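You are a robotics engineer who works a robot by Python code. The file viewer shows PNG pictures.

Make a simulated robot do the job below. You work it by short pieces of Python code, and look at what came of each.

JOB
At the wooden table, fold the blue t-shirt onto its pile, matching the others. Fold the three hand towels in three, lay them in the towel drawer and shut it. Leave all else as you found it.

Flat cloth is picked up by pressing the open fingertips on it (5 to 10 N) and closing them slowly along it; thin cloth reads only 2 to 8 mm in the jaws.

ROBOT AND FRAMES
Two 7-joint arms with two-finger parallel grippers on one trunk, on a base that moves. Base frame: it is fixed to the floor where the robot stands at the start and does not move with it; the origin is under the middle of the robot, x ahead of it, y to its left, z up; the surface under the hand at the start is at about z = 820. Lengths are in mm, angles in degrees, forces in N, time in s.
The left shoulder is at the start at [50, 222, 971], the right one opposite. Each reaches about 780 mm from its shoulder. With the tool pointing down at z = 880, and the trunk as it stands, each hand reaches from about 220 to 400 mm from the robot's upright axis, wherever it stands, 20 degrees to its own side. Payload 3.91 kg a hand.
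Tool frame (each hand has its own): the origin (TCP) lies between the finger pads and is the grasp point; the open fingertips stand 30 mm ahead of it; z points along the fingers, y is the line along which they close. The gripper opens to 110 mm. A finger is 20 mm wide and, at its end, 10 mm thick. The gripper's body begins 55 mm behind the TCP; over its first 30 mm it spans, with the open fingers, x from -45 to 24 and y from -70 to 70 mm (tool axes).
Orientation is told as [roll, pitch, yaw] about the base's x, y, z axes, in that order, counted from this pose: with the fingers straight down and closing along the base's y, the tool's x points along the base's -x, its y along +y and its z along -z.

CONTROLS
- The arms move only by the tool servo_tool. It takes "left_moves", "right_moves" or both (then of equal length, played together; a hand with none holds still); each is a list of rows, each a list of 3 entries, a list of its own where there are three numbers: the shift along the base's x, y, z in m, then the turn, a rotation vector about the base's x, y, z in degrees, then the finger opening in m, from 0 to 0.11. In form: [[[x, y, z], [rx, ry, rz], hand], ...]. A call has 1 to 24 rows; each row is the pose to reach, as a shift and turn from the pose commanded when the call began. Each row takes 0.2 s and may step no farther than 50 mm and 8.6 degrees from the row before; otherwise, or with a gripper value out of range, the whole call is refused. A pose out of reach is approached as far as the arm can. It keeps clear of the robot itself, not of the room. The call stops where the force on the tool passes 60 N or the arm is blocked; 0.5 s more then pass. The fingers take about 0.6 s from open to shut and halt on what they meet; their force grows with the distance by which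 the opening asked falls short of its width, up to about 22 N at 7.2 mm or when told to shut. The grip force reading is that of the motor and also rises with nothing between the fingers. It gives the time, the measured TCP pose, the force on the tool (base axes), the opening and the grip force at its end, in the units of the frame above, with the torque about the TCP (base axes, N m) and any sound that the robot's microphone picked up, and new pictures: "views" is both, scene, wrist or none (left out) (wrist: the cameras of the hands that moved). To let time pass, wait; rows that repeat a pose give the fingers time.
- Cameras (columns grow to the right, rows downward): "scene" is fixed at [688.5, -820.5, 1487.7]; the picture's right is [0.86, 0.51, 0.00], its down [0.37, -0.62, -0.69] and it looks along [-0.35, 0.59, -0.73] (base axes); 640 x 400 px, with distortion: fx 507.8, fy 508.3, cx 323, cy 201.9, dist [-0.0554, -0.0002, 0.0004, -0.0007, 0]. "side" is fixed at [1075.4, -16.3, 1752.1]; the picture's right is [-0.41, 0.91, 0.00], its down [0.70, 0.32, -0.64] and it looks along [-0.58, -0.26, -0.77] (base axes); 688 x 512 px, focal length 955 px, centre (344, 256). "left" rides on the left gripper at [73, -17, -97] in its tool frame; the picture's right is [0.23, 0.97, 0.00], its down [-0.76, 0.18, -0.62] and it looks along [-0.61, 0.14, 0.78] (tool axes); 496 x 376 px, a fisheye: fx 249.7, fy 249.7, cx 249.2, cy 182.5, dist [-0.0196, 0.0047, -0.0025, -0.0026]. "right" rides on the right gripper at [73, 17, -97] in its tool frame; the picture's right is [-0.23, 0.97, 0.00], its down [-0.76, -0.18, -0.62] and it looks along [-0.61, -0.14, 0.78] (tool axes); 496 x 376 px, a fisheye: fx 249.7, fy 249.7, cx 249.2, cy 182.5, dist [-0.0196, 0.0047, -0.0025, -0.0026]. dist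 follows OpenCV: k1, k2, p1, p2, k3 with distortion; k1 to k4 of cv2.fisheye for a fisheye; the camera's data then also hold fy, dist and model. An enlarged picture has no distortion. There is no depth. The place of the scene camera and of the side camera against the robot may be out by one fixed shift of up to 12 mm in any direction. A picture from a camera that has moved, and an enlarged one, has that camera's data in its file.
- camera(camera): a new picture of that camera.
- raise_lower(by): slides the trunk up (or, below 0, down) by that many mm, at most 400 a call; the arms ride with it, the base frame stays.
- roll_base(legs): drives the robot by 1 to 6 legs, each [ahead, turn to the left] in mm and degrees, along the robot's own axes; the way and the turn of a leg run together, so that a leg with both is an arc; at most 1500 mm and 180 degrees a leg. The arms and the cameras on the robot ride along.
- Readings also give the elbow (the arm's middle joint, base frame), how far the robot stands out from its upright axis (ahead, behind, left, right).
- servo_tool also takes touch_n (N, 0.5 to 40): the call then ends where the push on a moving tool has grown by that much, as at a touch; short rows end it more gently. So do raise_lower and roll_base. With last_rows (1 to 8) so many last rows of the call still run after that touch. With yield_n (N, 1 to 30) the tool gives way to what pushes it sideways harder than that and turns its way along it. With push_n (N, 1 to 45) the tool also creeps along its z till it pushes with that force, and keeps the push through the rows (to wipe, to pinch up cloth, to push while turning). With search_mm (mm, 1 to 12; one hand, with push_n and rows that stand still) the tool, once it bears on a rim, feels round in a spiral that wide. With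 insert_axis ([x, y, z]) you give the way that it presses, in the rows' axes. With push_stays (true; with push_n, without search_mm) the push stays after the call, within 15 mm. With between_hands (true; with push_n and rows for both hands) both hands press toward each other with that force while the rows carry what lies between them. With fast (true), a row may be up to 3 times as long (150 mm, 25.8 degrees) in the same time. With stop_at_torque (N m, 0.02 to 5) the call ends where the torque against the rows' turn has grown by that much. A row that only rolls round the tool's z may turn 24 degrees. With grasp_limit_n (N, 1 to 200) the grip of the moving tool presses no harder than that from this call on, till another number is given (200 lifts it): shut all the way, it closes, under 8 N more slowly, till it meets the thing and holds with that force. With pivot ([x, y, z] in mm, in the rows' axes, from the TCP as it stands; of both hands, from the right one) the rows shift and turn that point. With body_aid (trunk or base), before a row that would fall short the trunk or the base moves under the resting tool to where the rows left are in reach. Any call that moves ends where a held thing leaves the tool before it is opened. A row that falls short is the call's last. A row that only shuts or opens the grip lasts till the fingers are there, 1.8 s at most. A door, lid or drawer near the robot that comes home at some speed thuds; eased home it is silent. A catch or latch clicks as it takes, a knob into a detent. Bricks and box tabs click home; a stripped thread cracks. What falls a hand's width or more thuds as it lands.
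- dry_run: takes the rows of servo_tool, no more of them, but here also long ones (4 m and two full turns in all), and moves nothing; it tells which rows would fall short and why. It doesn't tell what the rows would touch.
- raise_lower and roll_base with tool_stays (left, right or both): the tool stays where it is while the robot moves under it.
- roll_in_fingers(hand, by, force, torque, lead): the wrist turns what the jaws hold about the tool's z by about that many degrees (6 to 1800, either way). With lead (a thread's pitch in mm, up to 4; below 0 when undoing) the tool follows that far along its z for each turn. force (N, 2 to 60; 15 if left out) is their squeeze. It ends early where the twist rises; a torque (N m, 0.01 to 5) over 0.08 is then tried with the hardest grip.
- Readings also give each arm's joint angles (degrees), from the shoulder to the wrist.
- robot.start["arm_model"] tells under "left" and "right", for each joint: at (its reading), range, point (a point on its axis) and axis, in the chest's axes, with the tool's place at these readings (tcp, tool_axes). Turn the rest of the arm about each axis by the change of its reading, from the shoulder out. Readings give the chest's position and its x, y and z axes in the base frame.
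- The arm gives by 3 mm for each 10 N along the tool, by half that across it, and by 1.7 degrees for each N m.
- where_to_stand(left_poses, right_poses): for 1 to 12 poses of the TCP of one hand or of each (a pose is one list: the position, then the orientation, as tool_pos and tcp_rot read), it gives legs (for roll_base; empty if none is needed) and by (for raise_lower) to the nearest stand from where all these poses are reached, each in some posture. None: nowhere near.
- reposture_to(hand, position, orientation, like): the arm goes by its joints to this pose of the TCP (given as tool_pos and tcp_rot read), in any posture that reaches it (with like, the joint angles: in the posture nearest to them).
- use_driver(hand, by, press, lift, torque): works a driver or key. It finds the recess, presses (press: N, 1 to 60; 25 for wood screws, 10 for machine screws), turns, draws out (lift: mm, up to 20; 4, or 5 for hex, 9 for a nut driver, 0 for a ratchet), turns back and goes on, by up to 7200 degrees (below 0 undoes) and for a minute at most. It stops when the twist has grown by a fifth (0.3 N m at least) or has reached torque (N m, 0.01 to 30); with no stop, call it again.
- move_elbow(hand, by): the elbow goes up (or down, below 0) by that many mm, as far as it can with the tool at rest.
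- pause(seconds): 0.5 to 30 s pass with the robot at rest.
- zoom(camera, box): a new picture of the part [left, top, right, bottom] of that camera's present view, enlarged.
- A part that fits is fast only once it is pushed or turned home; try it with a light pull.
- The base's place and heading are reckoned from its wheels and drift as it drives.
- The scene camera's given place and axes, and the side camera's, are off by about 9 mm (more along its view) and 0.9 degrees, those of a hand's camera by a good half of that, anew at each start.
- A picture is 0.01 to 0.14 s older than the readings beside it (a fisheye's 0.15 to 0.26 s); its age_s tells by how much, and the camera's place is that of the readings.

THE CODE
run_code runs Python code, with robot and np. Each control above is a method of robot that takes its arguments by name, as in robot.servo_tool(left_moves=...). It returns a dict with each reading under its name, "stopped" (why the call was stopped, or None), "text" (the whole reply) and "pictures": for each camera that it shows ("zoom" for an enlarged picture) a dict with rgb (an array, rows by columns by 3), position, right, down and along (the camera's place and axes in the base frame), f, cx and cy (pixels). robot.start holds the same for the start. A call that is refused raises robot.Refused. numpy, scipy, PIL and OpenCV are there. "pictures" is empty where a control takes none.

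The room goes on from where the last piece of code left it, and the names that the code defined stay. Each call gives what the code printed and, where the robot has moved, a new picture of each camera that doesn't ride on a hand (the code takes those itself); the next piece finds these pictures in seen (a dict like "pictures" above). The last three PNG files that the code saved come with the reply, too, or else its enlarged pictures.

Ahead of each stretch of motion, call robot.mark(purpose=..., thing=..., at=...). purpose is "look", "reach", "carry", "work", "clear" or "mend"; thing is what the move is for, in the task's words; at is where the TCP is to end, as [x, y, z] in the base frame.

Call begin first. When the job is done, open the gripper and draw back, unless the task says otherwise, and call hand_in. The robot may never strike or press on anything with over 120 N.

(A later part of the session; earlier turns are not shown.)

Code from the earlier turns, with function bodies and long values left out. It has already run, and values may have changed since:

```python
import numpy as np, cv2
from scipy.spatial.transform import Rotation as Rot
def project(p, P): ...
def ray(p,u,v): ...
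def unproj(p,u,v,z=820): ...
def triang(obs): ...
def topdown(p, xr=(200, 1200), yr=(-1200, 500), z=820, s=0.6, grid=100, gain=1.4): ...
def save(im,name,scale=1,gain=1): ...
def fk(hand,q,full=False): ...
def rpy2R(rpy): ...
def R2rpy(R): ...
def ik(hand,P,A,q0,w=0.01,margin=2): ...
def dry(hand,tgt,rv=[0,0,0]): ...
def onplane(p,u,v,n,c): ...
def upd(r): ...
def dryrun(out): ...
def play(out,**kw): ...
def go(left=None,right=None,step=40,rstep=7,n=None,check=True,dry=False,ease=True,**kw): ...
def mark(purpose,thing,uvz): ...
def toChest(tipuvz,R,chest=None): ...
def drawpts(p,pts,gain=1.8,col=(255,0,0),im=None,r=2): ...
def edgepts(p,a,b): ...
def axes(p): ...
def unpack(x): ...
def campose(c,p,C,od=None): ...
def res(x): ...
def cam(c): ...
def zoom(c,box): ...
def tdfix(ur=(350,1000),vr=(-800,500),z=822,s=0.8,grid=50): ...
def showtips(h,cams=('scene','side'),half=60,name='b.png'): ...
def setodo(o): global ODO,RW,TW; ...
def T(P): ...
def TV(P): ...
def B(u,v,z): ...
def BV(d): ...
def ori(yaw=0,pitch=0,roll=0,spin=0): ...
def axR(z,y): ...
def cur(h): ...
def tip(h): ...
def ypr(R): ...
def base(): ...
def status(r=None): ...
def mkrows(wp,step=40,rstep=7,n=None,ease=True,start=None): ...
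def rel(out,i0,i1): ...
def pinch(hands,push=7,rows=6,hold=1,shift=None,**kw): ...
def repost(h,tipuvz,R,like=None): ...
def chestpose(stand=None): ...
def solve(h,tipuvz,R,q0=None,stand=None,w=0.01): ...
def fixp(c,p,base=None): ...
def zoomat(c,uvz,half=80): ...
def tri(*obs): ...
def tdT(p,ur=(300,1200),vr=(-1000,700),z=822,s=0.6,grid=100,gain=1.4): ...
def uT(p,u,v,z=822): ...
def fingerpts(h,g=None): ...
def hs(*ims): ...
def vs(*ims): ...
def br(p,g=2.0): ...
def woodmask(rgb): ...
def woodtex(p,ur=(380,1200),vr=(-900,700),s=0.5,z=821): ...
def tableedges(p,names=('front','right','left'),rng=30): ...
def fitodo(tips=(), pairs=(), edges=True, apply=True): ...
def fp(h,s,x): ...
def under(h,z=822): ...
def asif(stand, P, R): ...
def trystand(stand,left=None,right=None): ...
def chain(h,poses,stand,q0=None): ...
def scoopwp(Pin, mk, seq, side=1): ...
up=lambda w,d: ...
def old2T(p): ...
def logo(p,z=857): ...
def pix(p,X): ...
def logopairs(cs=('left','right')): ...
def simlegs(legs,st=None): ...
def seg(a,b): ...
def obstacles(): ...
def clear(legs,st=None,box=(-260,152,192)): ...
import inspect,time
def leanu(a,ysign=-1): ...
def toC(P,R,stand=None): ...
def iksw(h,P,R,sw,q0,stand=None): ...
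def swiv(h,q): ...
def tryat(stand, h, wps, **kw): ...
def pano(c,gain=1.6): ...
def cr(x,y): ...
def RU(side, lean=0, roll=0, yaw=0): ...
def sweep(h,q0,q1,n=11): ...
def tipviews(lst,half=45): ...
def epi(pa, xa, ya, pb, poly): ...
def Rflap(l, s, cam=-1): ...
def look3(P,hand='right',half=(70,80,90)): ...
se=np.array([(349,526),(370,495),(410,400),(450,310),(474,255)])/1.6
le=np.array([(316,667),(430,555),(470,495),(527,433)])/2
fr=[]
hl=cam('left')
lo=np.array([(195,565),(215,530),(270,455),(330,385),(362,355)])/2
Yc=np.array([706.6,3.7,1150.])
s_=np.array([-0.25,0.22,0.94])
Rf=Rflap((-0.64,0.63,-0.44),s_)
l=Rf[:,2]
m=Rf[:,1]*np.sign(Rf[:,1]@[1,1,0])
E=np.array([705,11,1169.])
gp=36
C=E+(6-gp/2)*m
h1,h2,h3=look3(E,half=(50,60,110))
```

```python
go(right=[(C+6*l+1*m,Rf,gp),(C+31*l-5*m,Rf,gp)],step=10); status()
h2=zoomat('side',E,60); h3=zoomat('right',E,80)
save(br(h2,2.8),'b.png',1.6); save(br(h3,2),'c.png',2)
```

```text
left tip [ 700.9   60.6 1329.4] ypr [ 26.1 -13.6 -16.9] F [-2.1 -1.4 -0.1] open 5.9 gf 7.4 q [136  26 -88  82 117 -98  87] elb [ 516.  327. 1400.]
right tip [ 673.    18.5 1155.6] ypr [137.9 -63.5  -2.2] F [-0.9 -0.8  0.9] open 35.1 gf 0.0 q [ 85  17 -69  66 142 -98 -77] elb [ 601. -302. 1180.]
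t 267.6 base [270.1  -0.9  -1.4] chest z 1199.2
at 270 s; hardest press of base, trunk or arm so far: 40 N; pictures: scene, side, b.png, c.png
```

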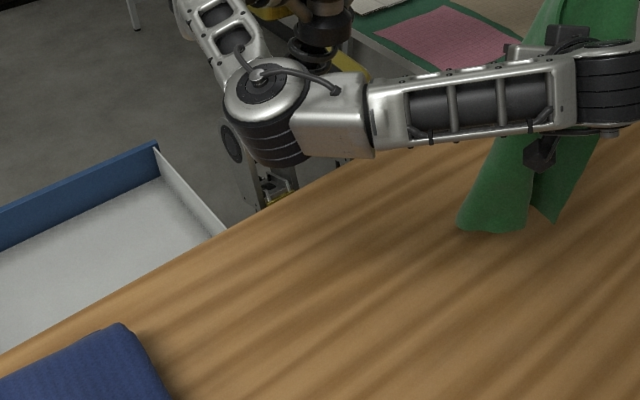

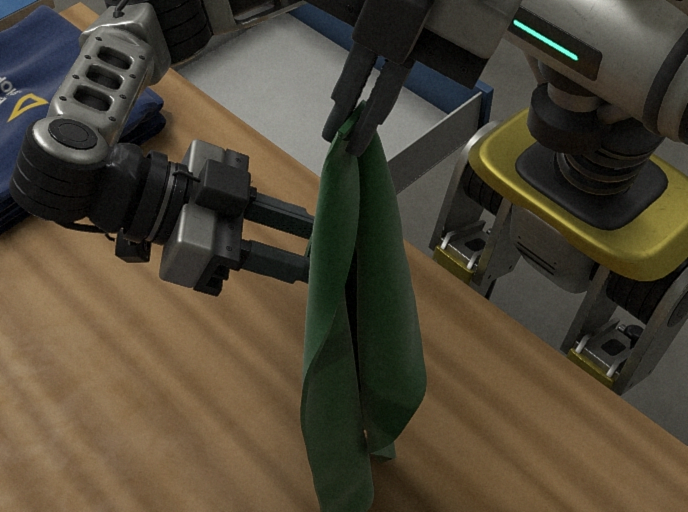

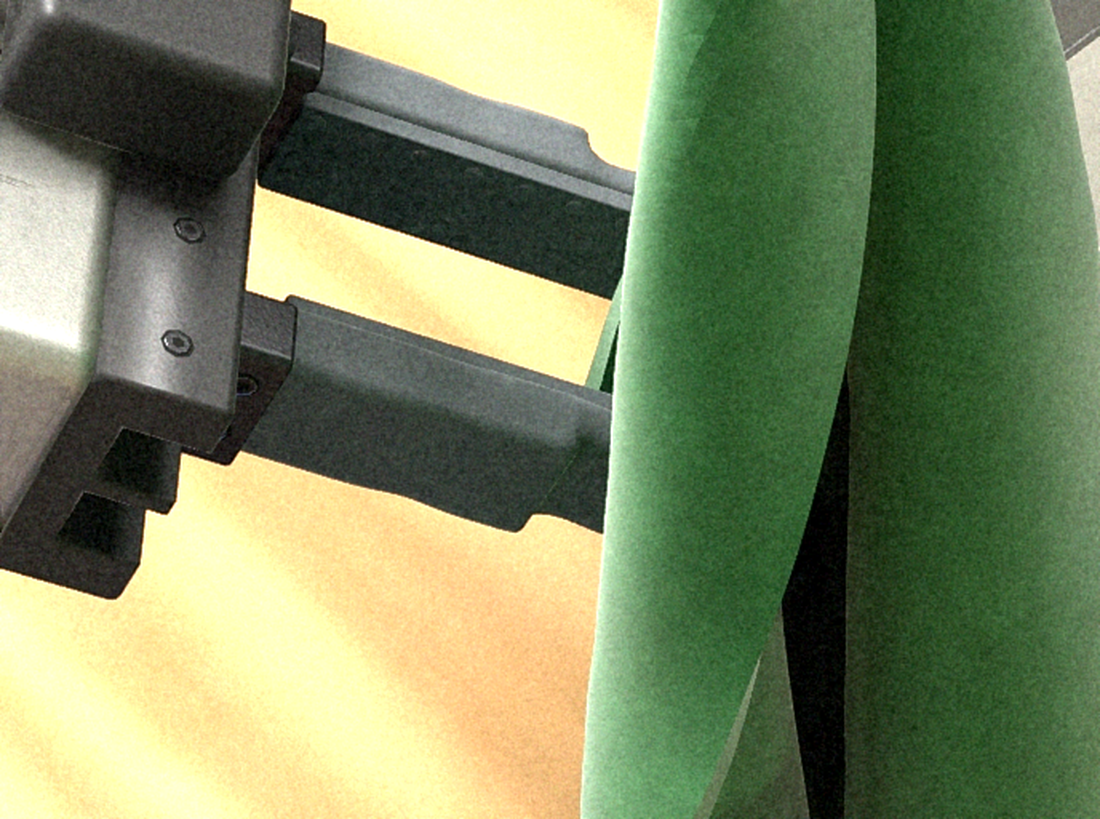

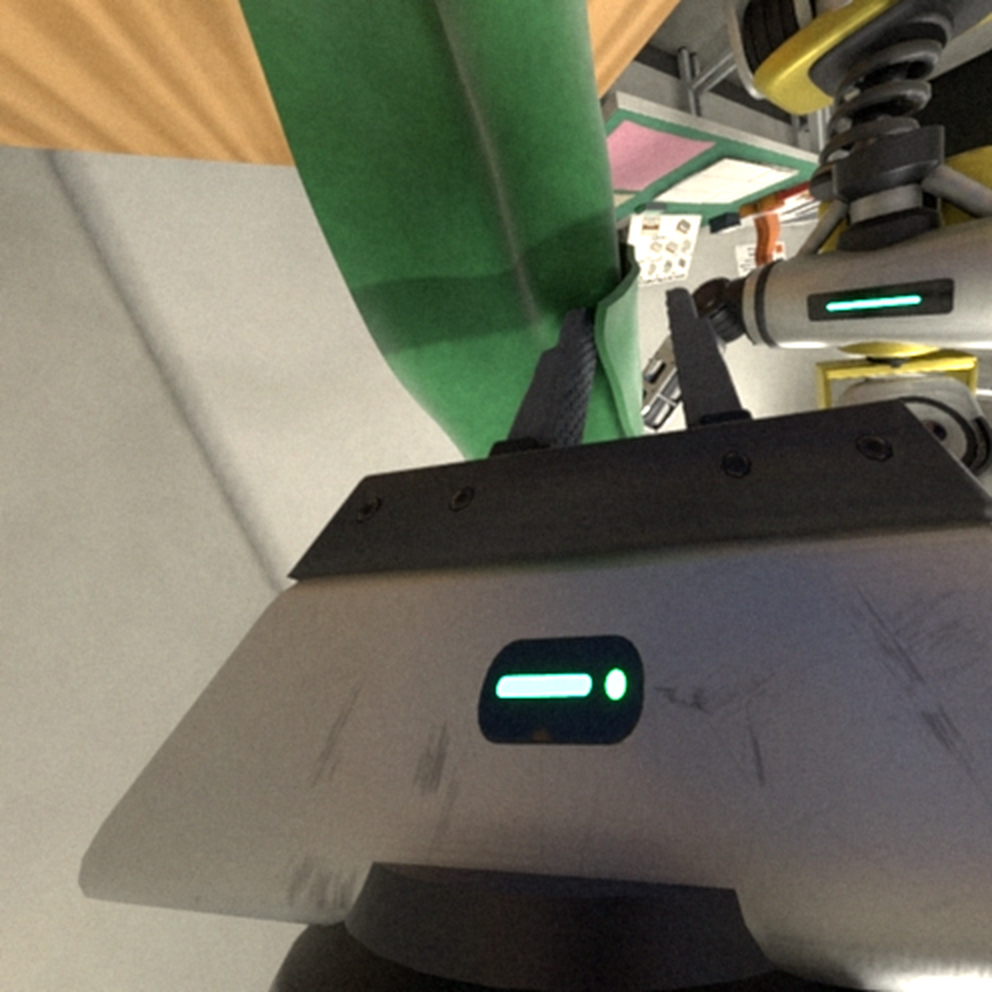

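```python
def intool(h,P):
    R=cur(h)[1]; return np.round(R.T@(np.array(P)-tip(h)),1)
ed=np.array([(600,305),(598,330),(602,360),(615,395),(628,435)])/2
for x,y in ((594,385),(605,345),(617,300)):
    P_,e=epi(h2,x/1.6,y/1.6,h3,ed); print(P_,e,intool('right',P_))
```

```text
[ 696.    10.7 1166.8] 0.0 [ -0.1 -10.6 -24.6]
[ 694.7   12.  1175.9] 0.1 [ -9.  -10.8 -27. ]
[ 692.7   12.9 1185.3] 0.0 [-18.4 -10.2 -29.3]
at 270 s; hardest press of base, trunk or arm so far: 40 N; pictures: none, as the robot has not moved
```

```python
Tr=tip('right'); Rr=cur('right')[1]
go(right=[(Tr+10*m+2*l,Rr,0)],n=3,ease=False); status()
Tr=tip('right'); Tl=tip('left'); Rl=cur('left')[1]
from scipy.spatial.transform import Slerp
def sl(Ra,Rb,s): return Slerp([0,1],Rot.from_matrix([Ra,Rb]))(s).as_matrix()
Rs=RU(1,35); Rsl=RU(1,35,0,-6)
wl=[((715,66,1322),sl(Rl,Rsl,.33),0),((745,72,1312),sl(Rl,Rsl,.66),0),((780,75,1305),Rsl,0)]
wr=[((700,-40,1185),sl(Rr,Rs,.33),0),((740,-86,1243),sl(Rr,Rs,.66),0),((780,-103,1305),Rs,0)]
for a,b in zip(wl,wr): print(np.linalg.norm(np.subtract(a[0],b[0])),np.linalg.norm(np.subtract(a[0],b[0])-22*(a[1][:,2]-b[1][:,2])))
go(left=wl,right=wr,dry=True,step=25,rstep=6.5)
```

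```text
left tip [ 700.7   60.5 1329.4] ypr [ 26.1 -13.6 -16.9] F [-2.1 -1.4 -0.3] open 5.9 gf 7.4 q [136  26 -88  82 117 -98  87] elb [ 516.  327. 1400.]
right tip [ 678.5   26.7 1154.5] ypr [137.9 -63.6  -2.2] F [-2.6 -0.6  0.2] open 4.3 gf 3.9 q [ 85  15 -69  63 141 -98 -78] elb [ 603. -292. 1182.]
t 272.8 base [270.1  -0.9  -1.4] chest z 1199.2
173.86776584519626 186.41135717005977
172.4818831066034 182.4992565873748
178.0 179.31902472001042
16 rows: every row is in reach
at 274 s; hardest press of base, trunk or arm so far: 40 N; pictures: scene, side
```

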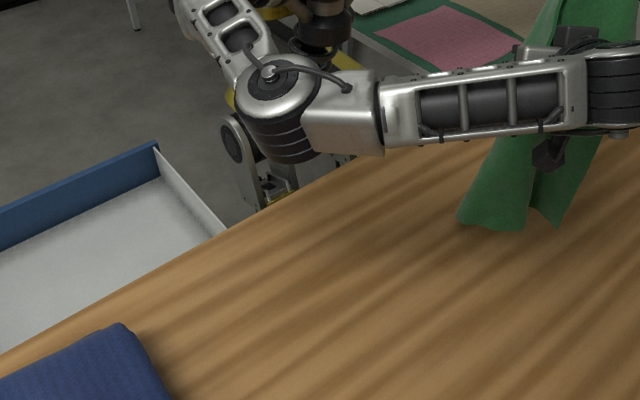

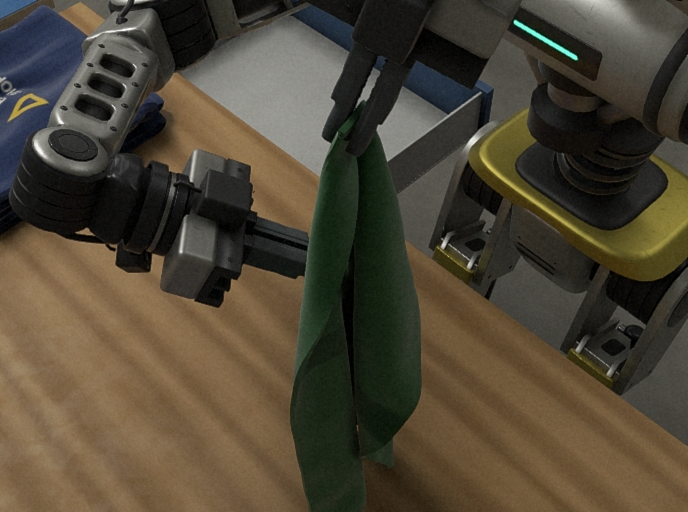

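```python
mark('work','green hand towel',(780,-14,1305))
go(left=wl,right=wr,step=25,rstep=6.5); status()
save(hs(br(cam('right'),1.8),br(cam('left'),1.8)),'a.png',1.6)
save(br(cam('side'),2.4),'b.png',2)
```

```text
left tip [ 779.5   74.9 1305.4] ypr [ 83.9  -0.1 -34.6] F [-1.6 -1.2 -0.3] open 5.1 gf 22.3 q [ 138   26 -101   85  104  -84  144] elb [ 513.  326. 1403.]
right tip [ 780.  -103.  1305.6] ypr [ 90.1  -0.1 -35.1] F [ 0.  -0.6 -1.2] open 4.3 gf 3.7 q [128  25 -87  84  93 -94 -32] elb [ 530. -337. 1372.]
t 278.1 base [270.1  -0.9  -1.4] chest z 1199.4
at 280 s; hardest press of base, trunk or arm so far: 40 N; pictures: scene, side, a.png, b.png
```

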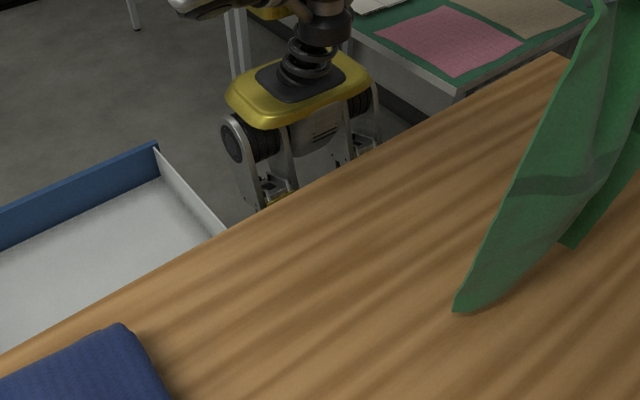

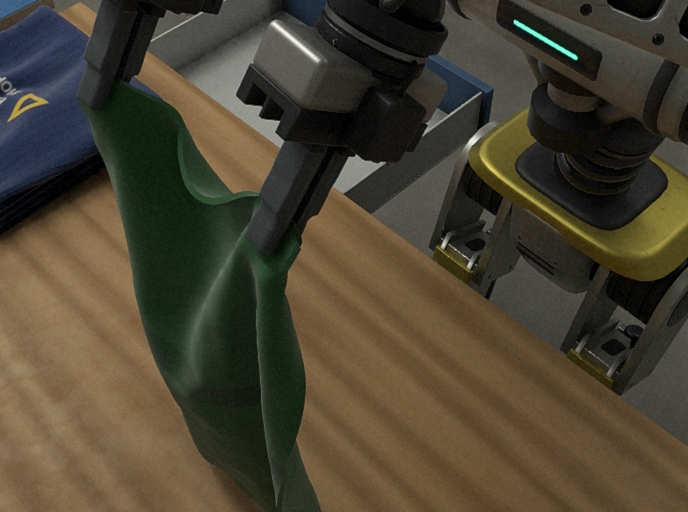

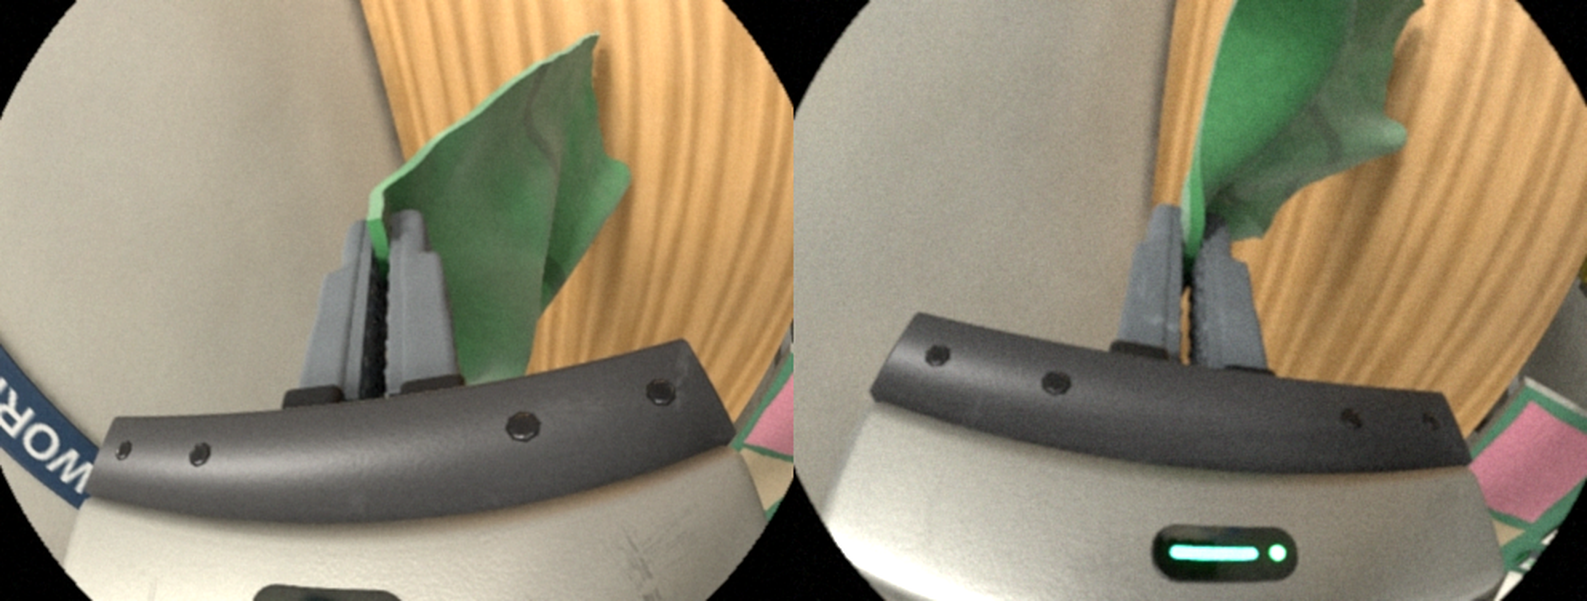

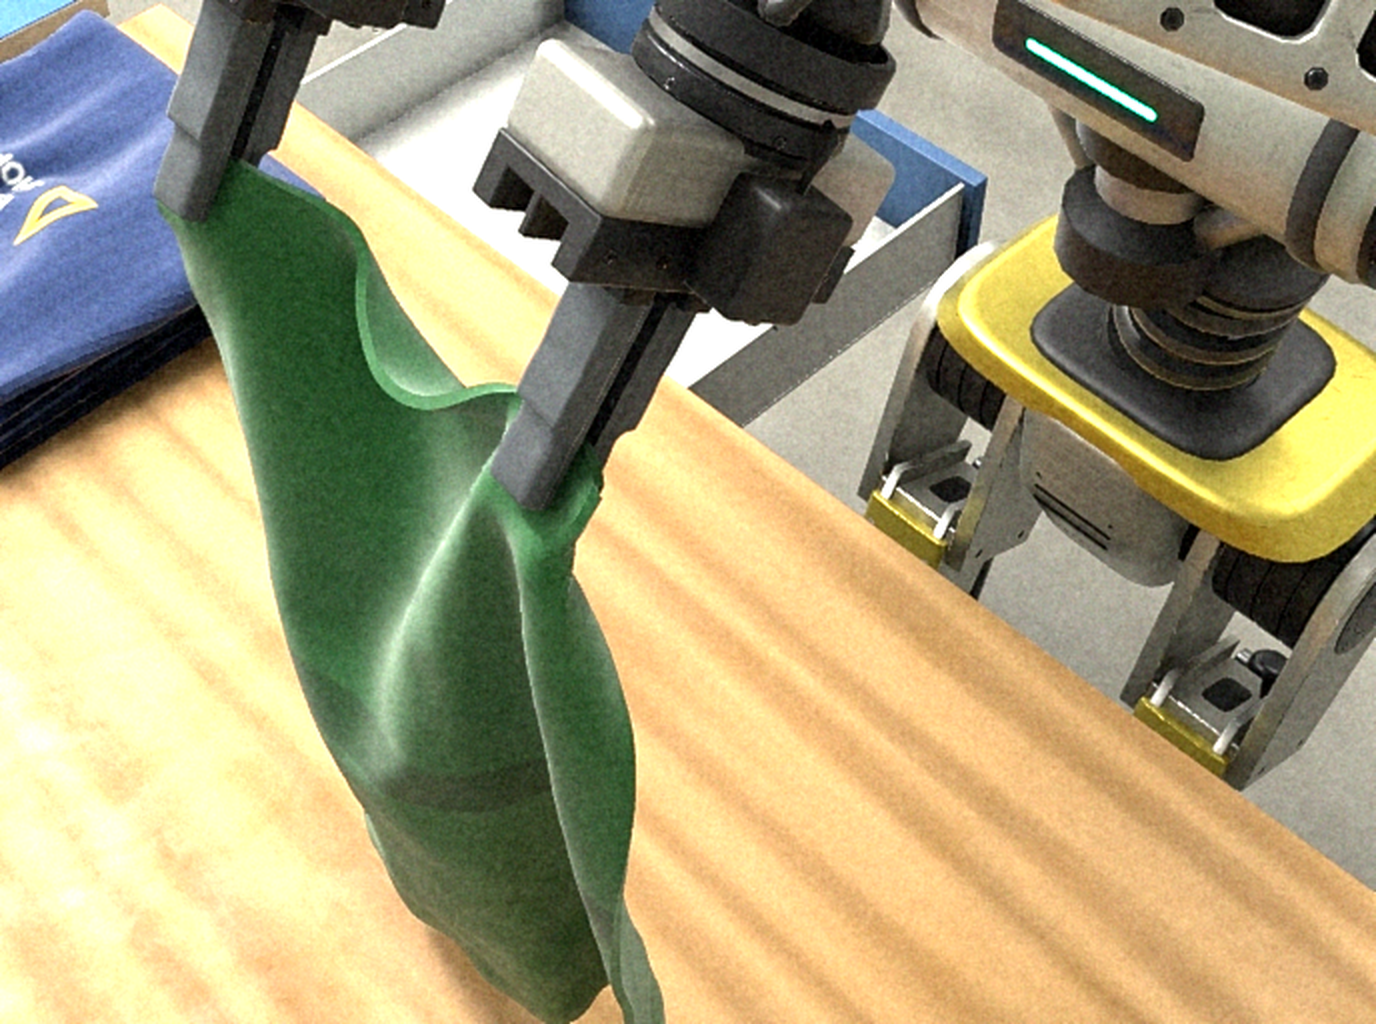

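```python
h2=zoomat('side',tip('left')+[0,10,-20],60); save(br(h2,3),'a.png',1.6)
h4=zoom('side',[60,60,330,280]); save(br(h4,3),'b.png',1.6)
h1=zoom('scene',[420,0,640,330]); h3=zoom('left',[170,0,420,200]); save(hs(br(h1,2.2),br(h3,1.6)),'c.png',1.5)
```

```text
at 287 s; hardest press of base, trunk or arm so far: 40 N; pictures: a.png, b.png, c.png
```

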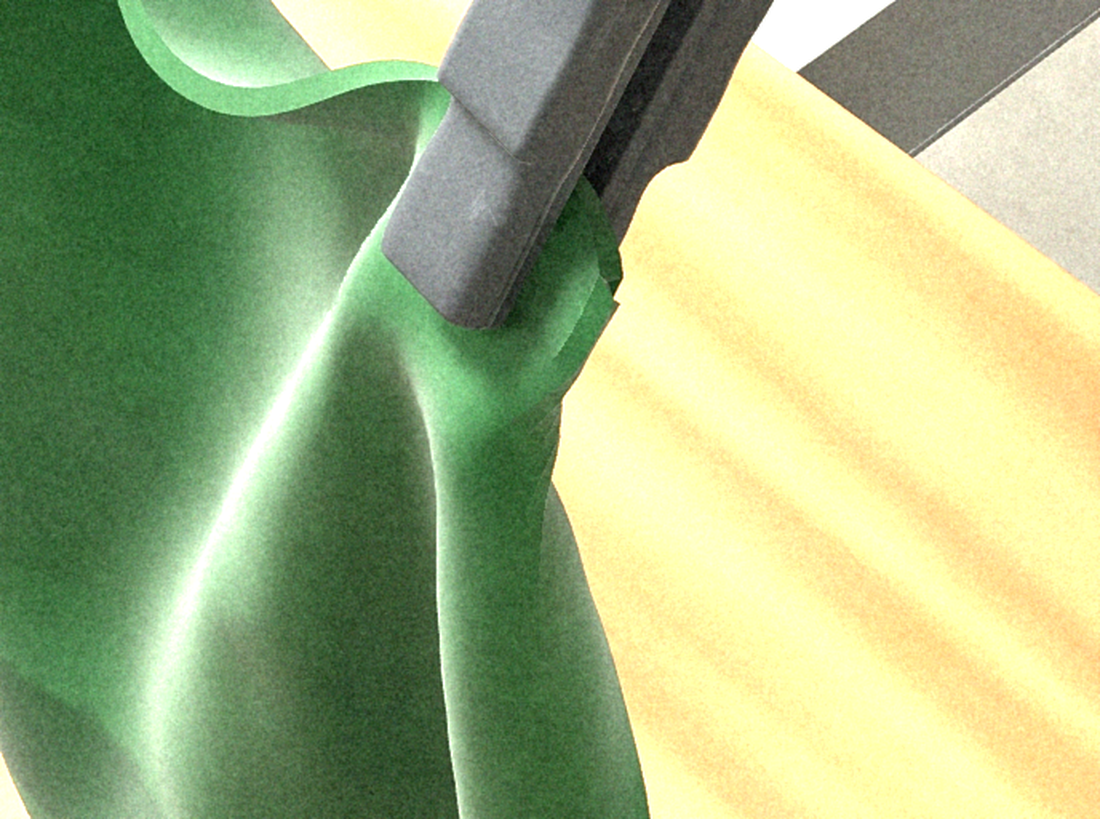

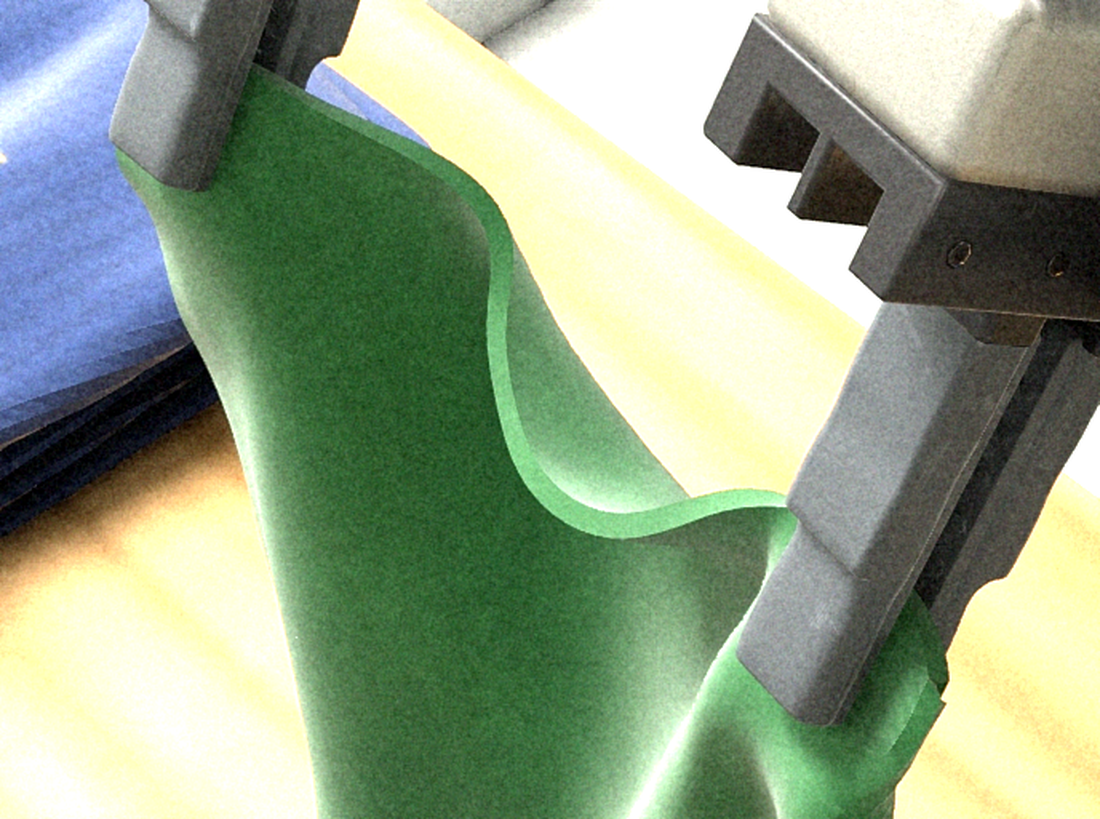

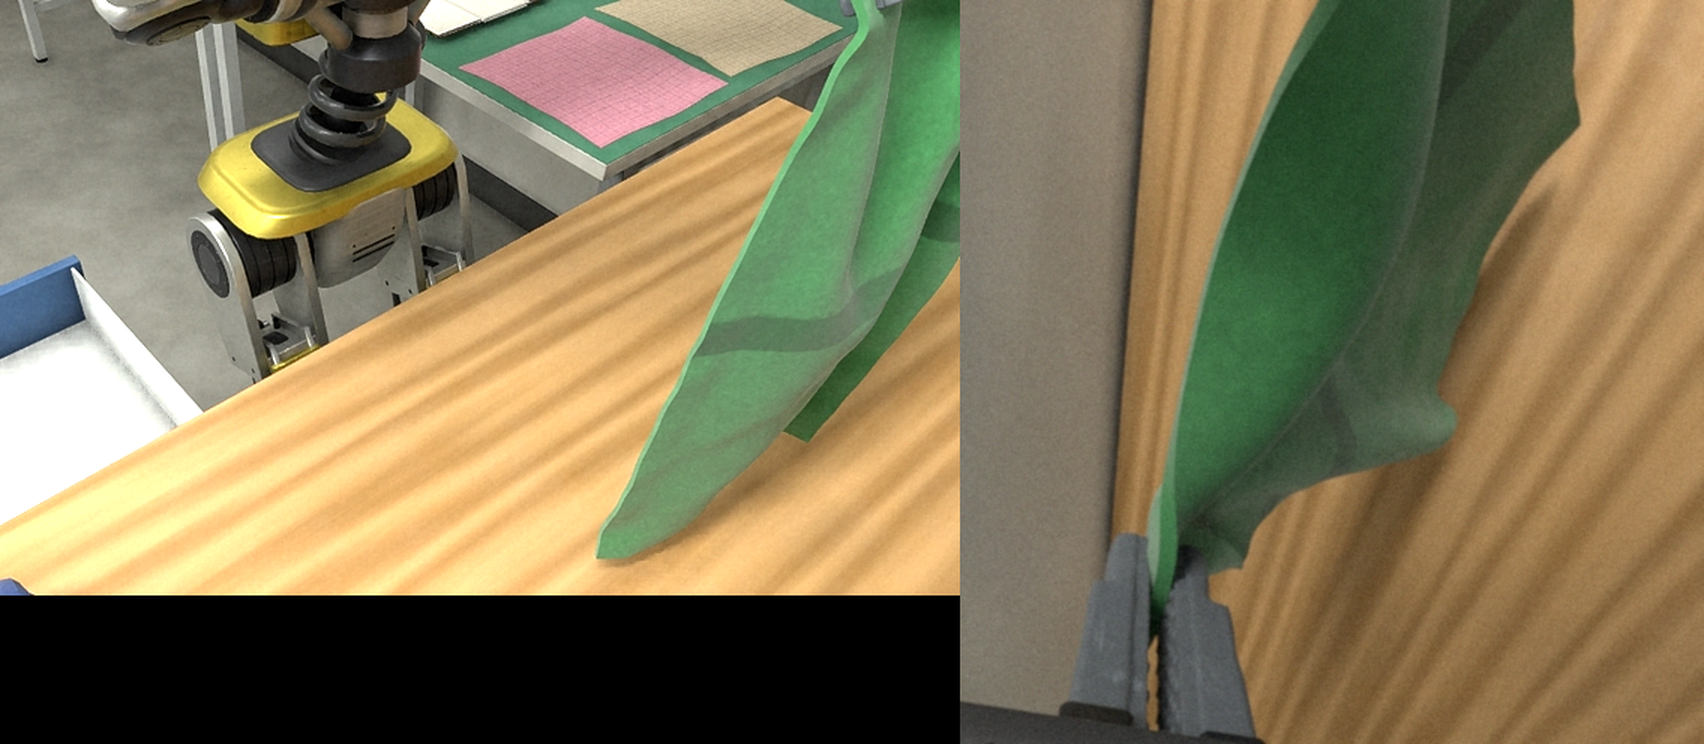

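```python
go(left=[((780,90,1305),Rsl,0)],right=[((780,-117,1305),Rs,0)],n=3); status()
h4=zoom('side',[30,40,400,330]); save(br(h4,3),'b.png',1.6)
h1=cam('scene'); h2=cam('side'); h3=cam('left'); h5=cam('right')
save(hs(br(h5,1.8),br(h3,1.8)),'a.png',1.6)
```

```text
left tip [ 780.7   89.7 1304.6] ypr [ 84.2   0.  -35. ] F [-2.3 -1.  -0.3] open 5.1 gf 22.4 q [ 138   28 -101   87  103  -84  144] elb [ 511.  337. 1399.]
right tip [ 780.1 -117.  1304.8] ypr [ 90.2  -0.2 -35.1] F [0.9 0.7 0.1] open 4.3 gf 4.4 q [128  27 -86  86  92 -94 -33] elb [ 526. -349. 1368.]
t 287.8 base [270.1  -0.9  -1.4] chest z 1199.3
at 290 s; hardest press of base, trunk or arm so far: 40 N; pictures: scene, side, b.png, a.png
```

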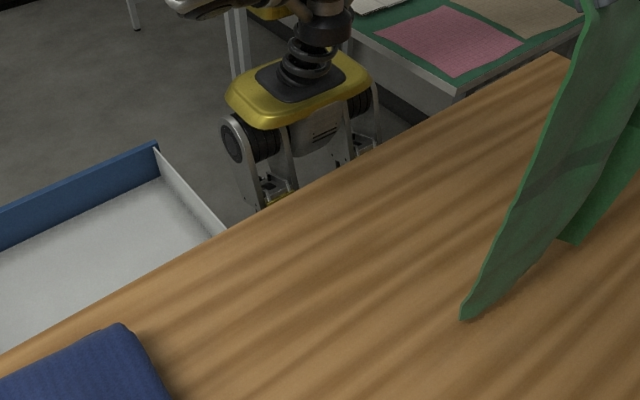

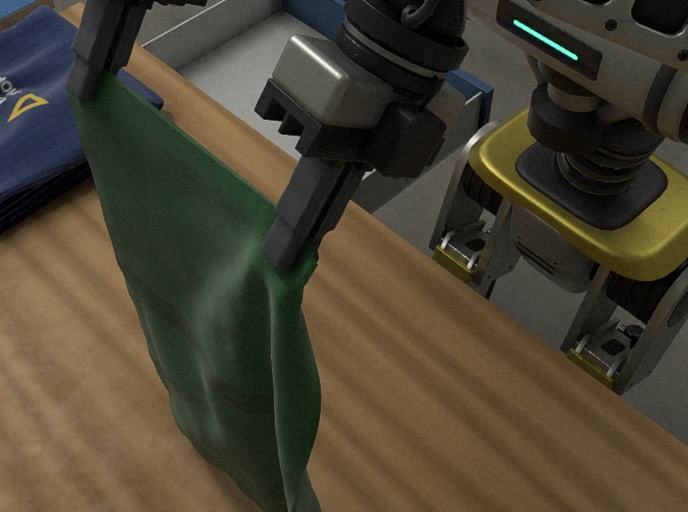

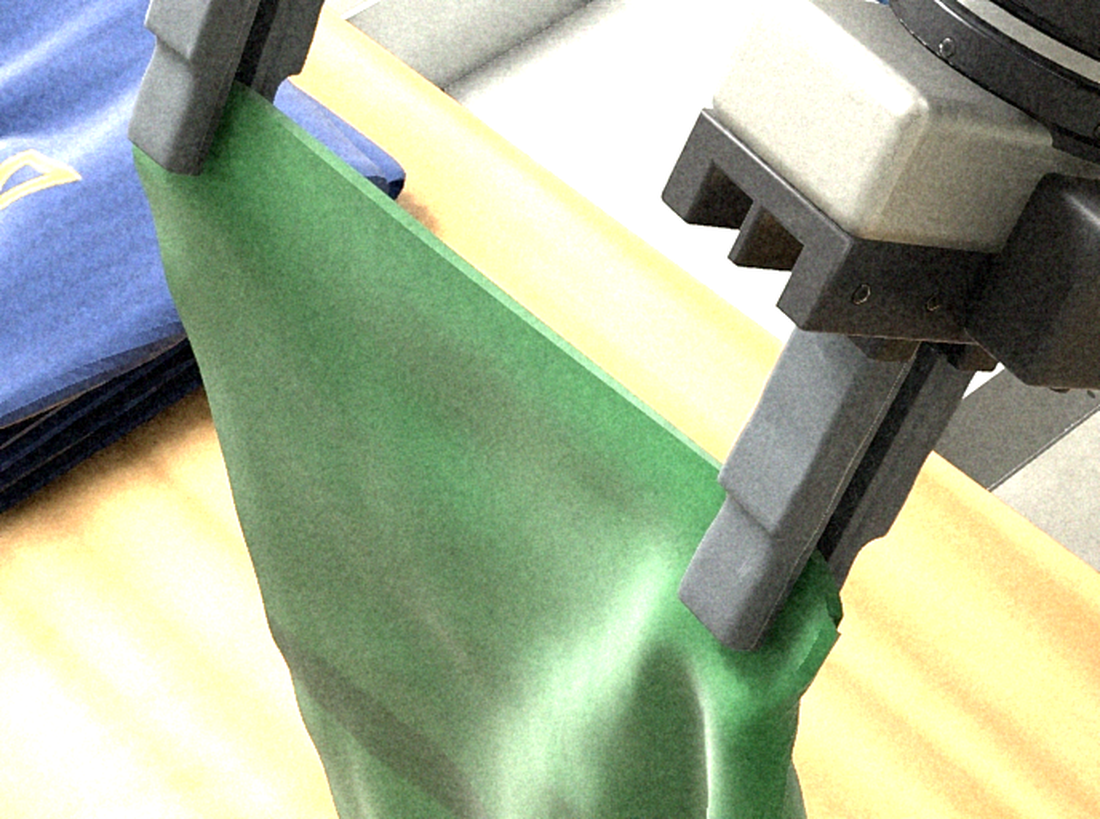

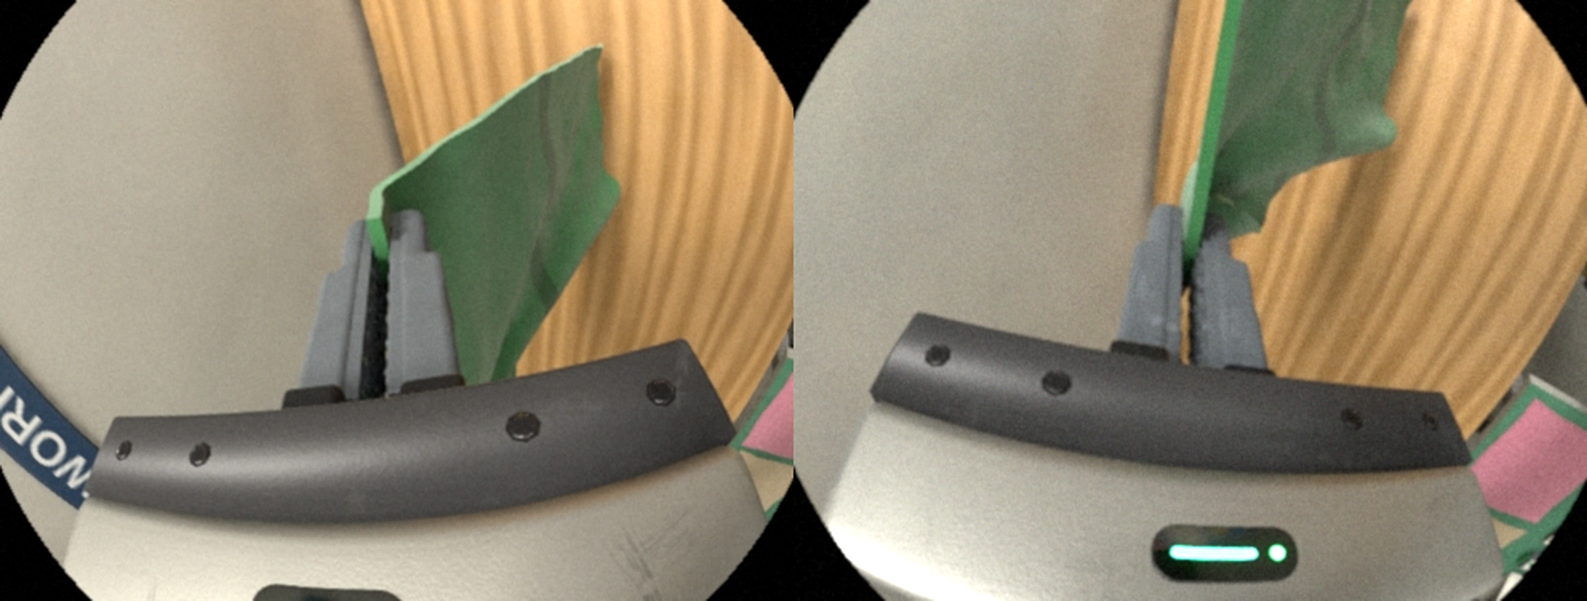

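```python
h3=zoom('left',[225,90,315,180]); save(br(h3,3),'a.png',2)
h2=zoom('side',[200,230,360,512]); save(br(h2,3),'b.png',2)
h1=zoom('scene',[440,130,640,340]); h5=zoom('right',[300,0,420,200]); h6=zoom('left',[290,0,420,130])
save(hs(br(h1,2.2),br(h5,2.4),br(h6,2.4)),'c.png',1.1)
```

```text
at 290 s; hardest press of base, trunk or arm so far: 40 N; pictures: a.png, b.png, c.png
```

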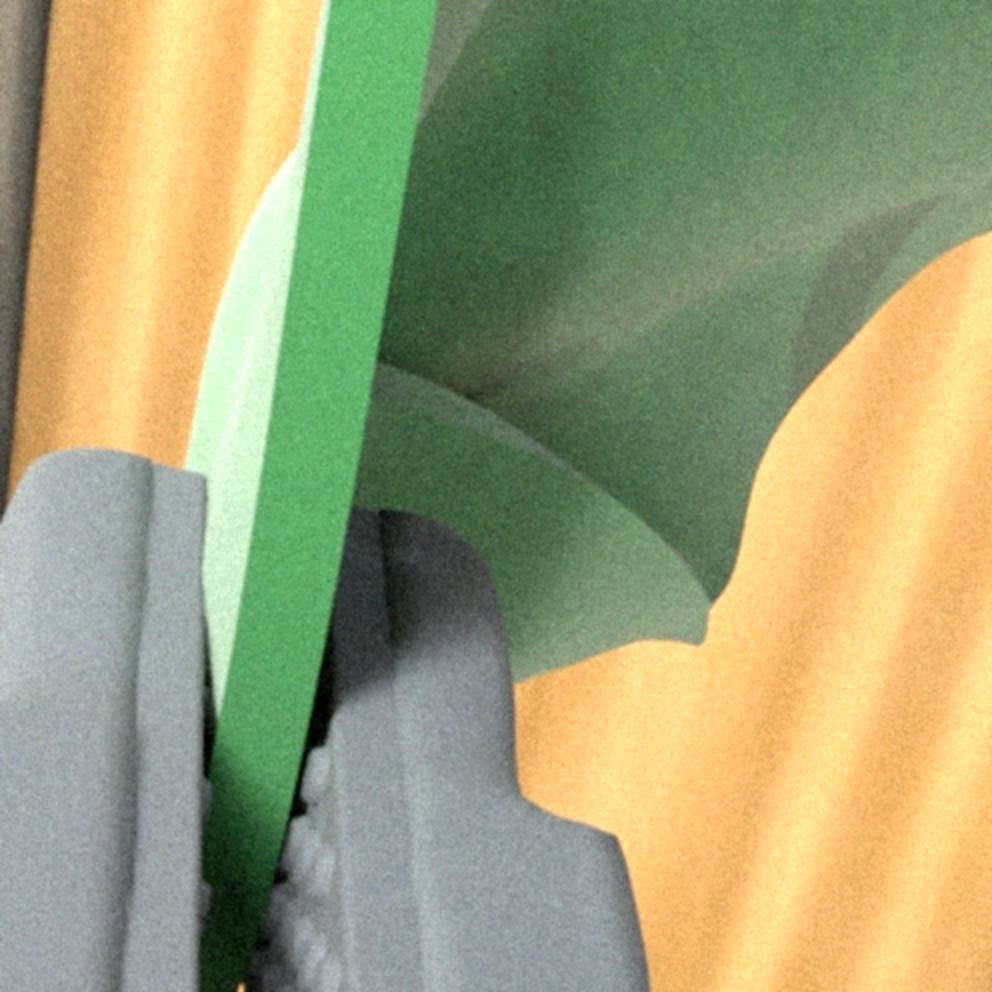

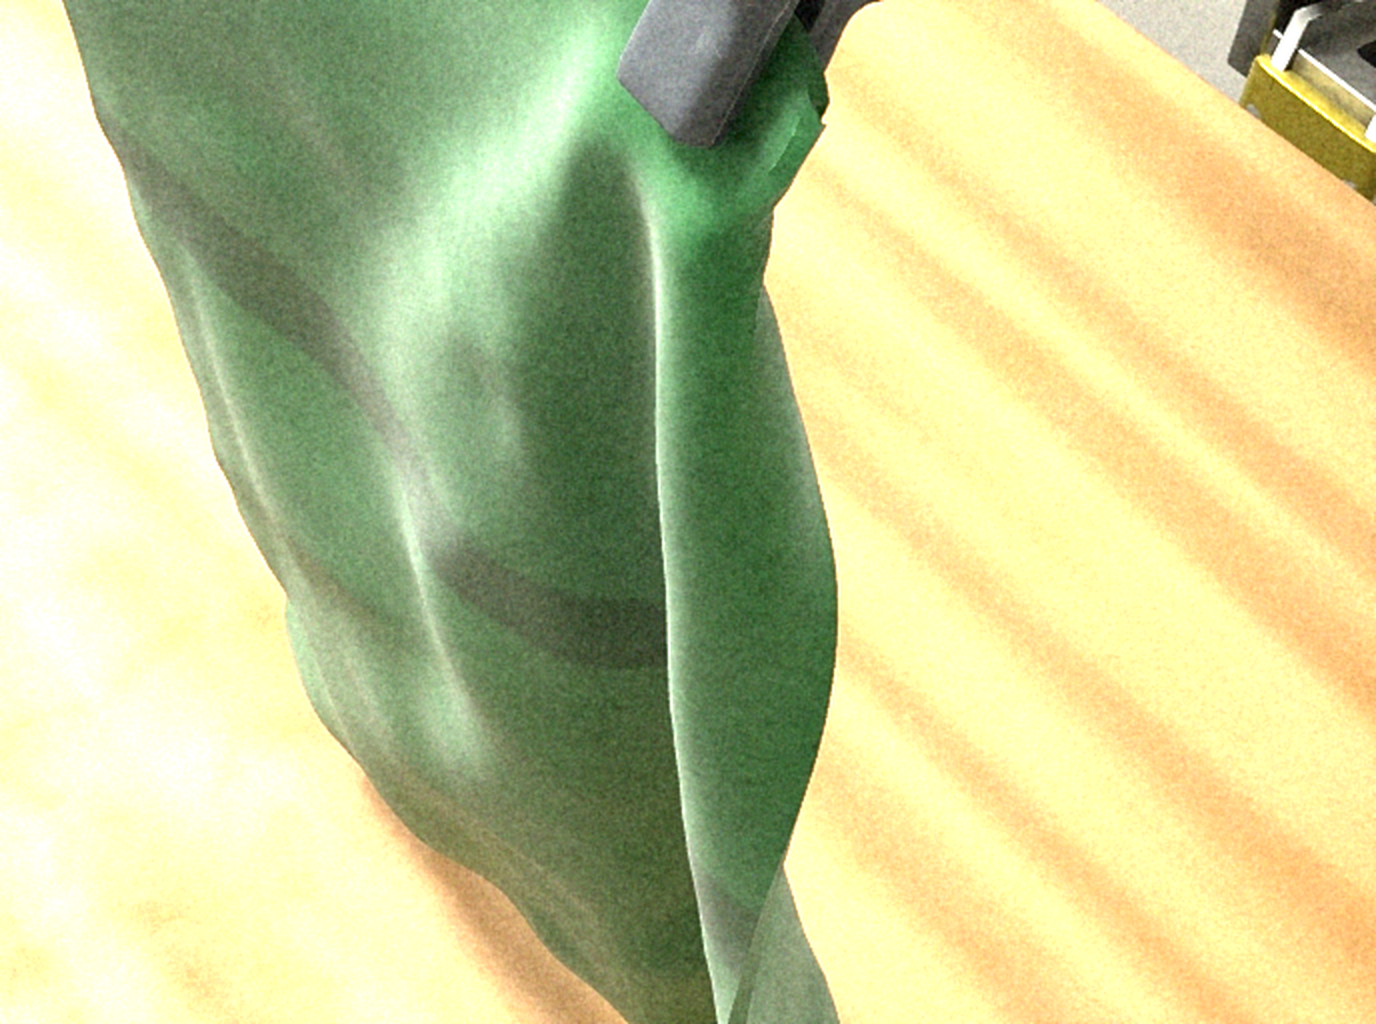

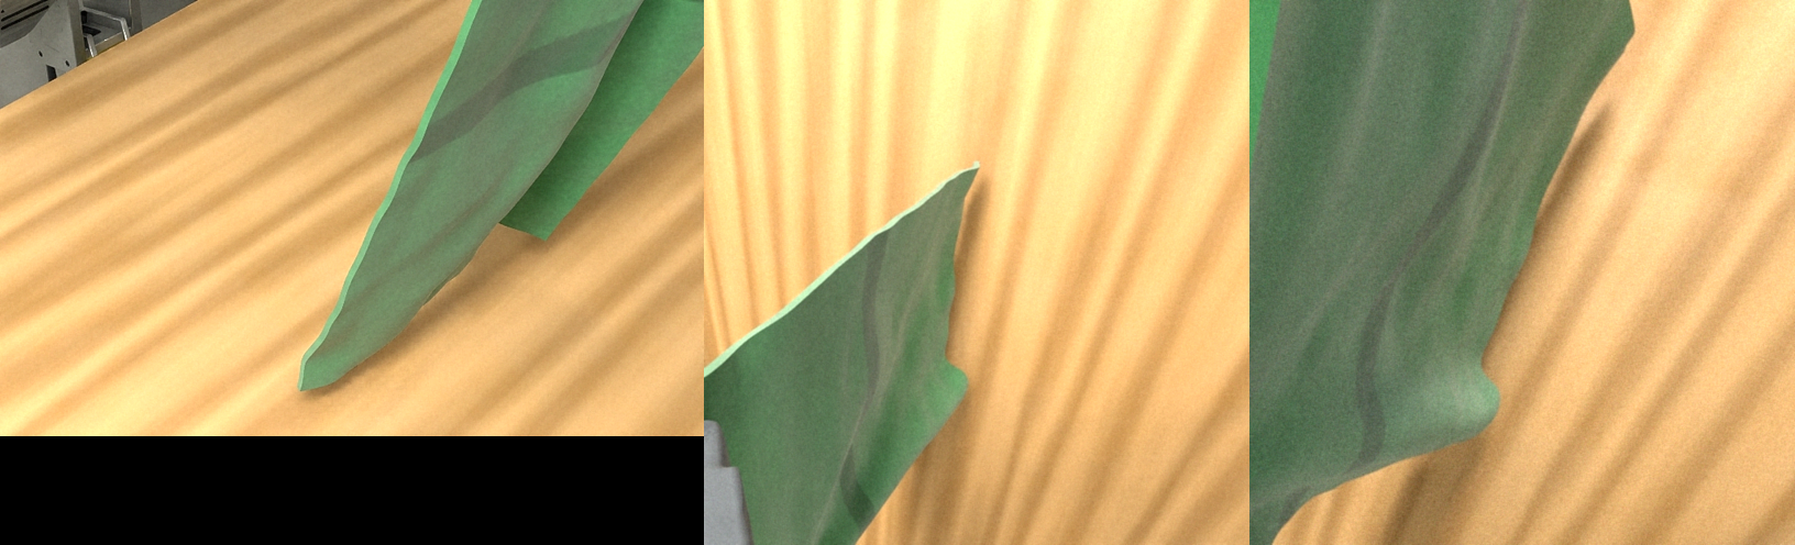

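```python
Rr2=RU(1,28,-8)
Pr2=np.array([760,-70,1345.])
def arcL(Pr_,Rr_,a,d,lean):
    R=RU(1,lean,-a*0.92,-6*(1-a/70))
    e=Pr_-18*Rr_[:,2]+d*np.array([0,np.cos(np.radians(a)),-np.sin(np.radians(a))])
    return e+18*R[:,2],R
wl=[];wr=[]
Pr1=tip('right'); Rr1=cur('right')[1]
for s in (0.33,0.66,1):
    P_=Pr1+(Pr2-Pr1)*s; R_=sl(Rr1,Rr2,s); wr.append((P_,R_,0))
    p_,r_=arcL(P_,R_,68*s,203-10*s,35*(1-s)+8*s); wl.append((p_,r_,0)); print(np.round(p_))
go(left=wl,right=wr,dry=True,step=25,rstep=6.5)
print(np.round(solve('left',*wl[-1][:2])[0]))
```

```text
[ 771.   77. 1242.]
[ 763.   43. 1195.]
[ 754.  -11. 1174.]
12 rows: every row is in reach
[ 98.  45. -87. 100. 131. -42. 138.]
at 290 s; hardest press of base, trunk or arm so far: 40 N; pictures: scene, side
```

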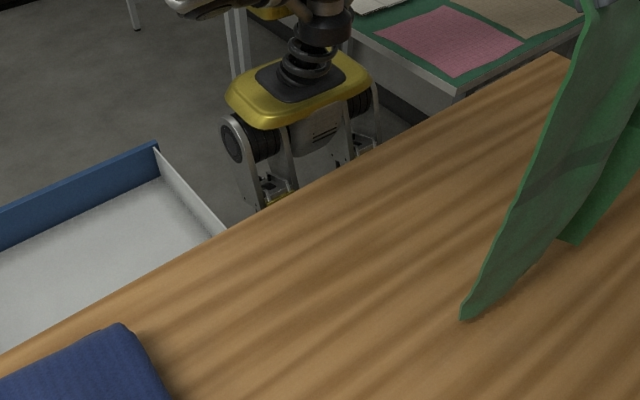

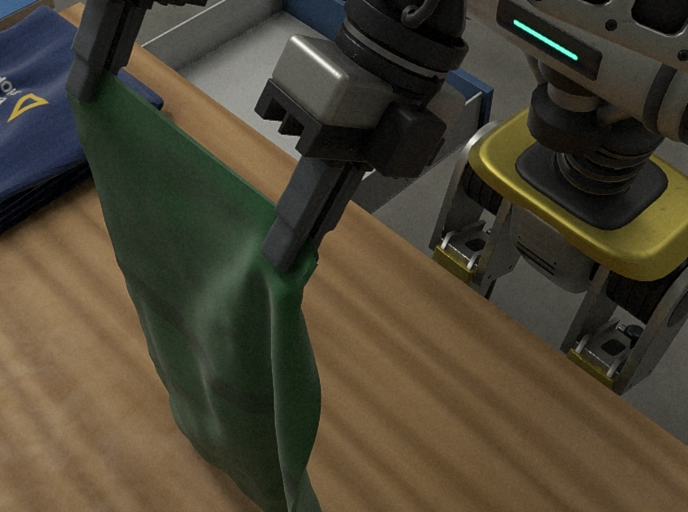

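```python
mark('mend','green hand towel corner',wl[-1][0])
go(left=wl,right=wr,step=25,rstep=6.5)
go(left=[(wl[-1][0],wl[-1][1],22)],n=2); status()
h1=zoomat('scene',tip('left')+[0,0,-30],90); h2=zoomat('side',tip('left')+[0,0,-30],110); h3=zoom('left',[140,20,360,240])
save(br(h1,2.2),'a.png',1.6); save(br(h2,3),'b.png',1.6); save(br(h3,2),'c.png',2)
```

```text
left tip [ 753.6  -11.4 1173.8] ypr [89.2 62.6 -8.3] F [-1.3  0.7 -0.4] open 21.8 gf 0.0 q [ 99  45 -88  99 132 -42 137] elb [ 550.  409. 1235.]
right tip [ 760.7  -69.8 1345.1] ypr [ 90.    8.2 -28.2] F [-0.2 -1.  -0.9] open 4.3 gf 4.4 q [ 134   10  -89   65   99 -105  -40] elb [ 524. -263. 1407.]
t 294.2 base [270.1  -0.9  -1.4] chest z 1199.4
at 297 s; hardest press of base, trunk or arm so far: 40 N; pictures: scene, side, a.png, b.png, c.png
```

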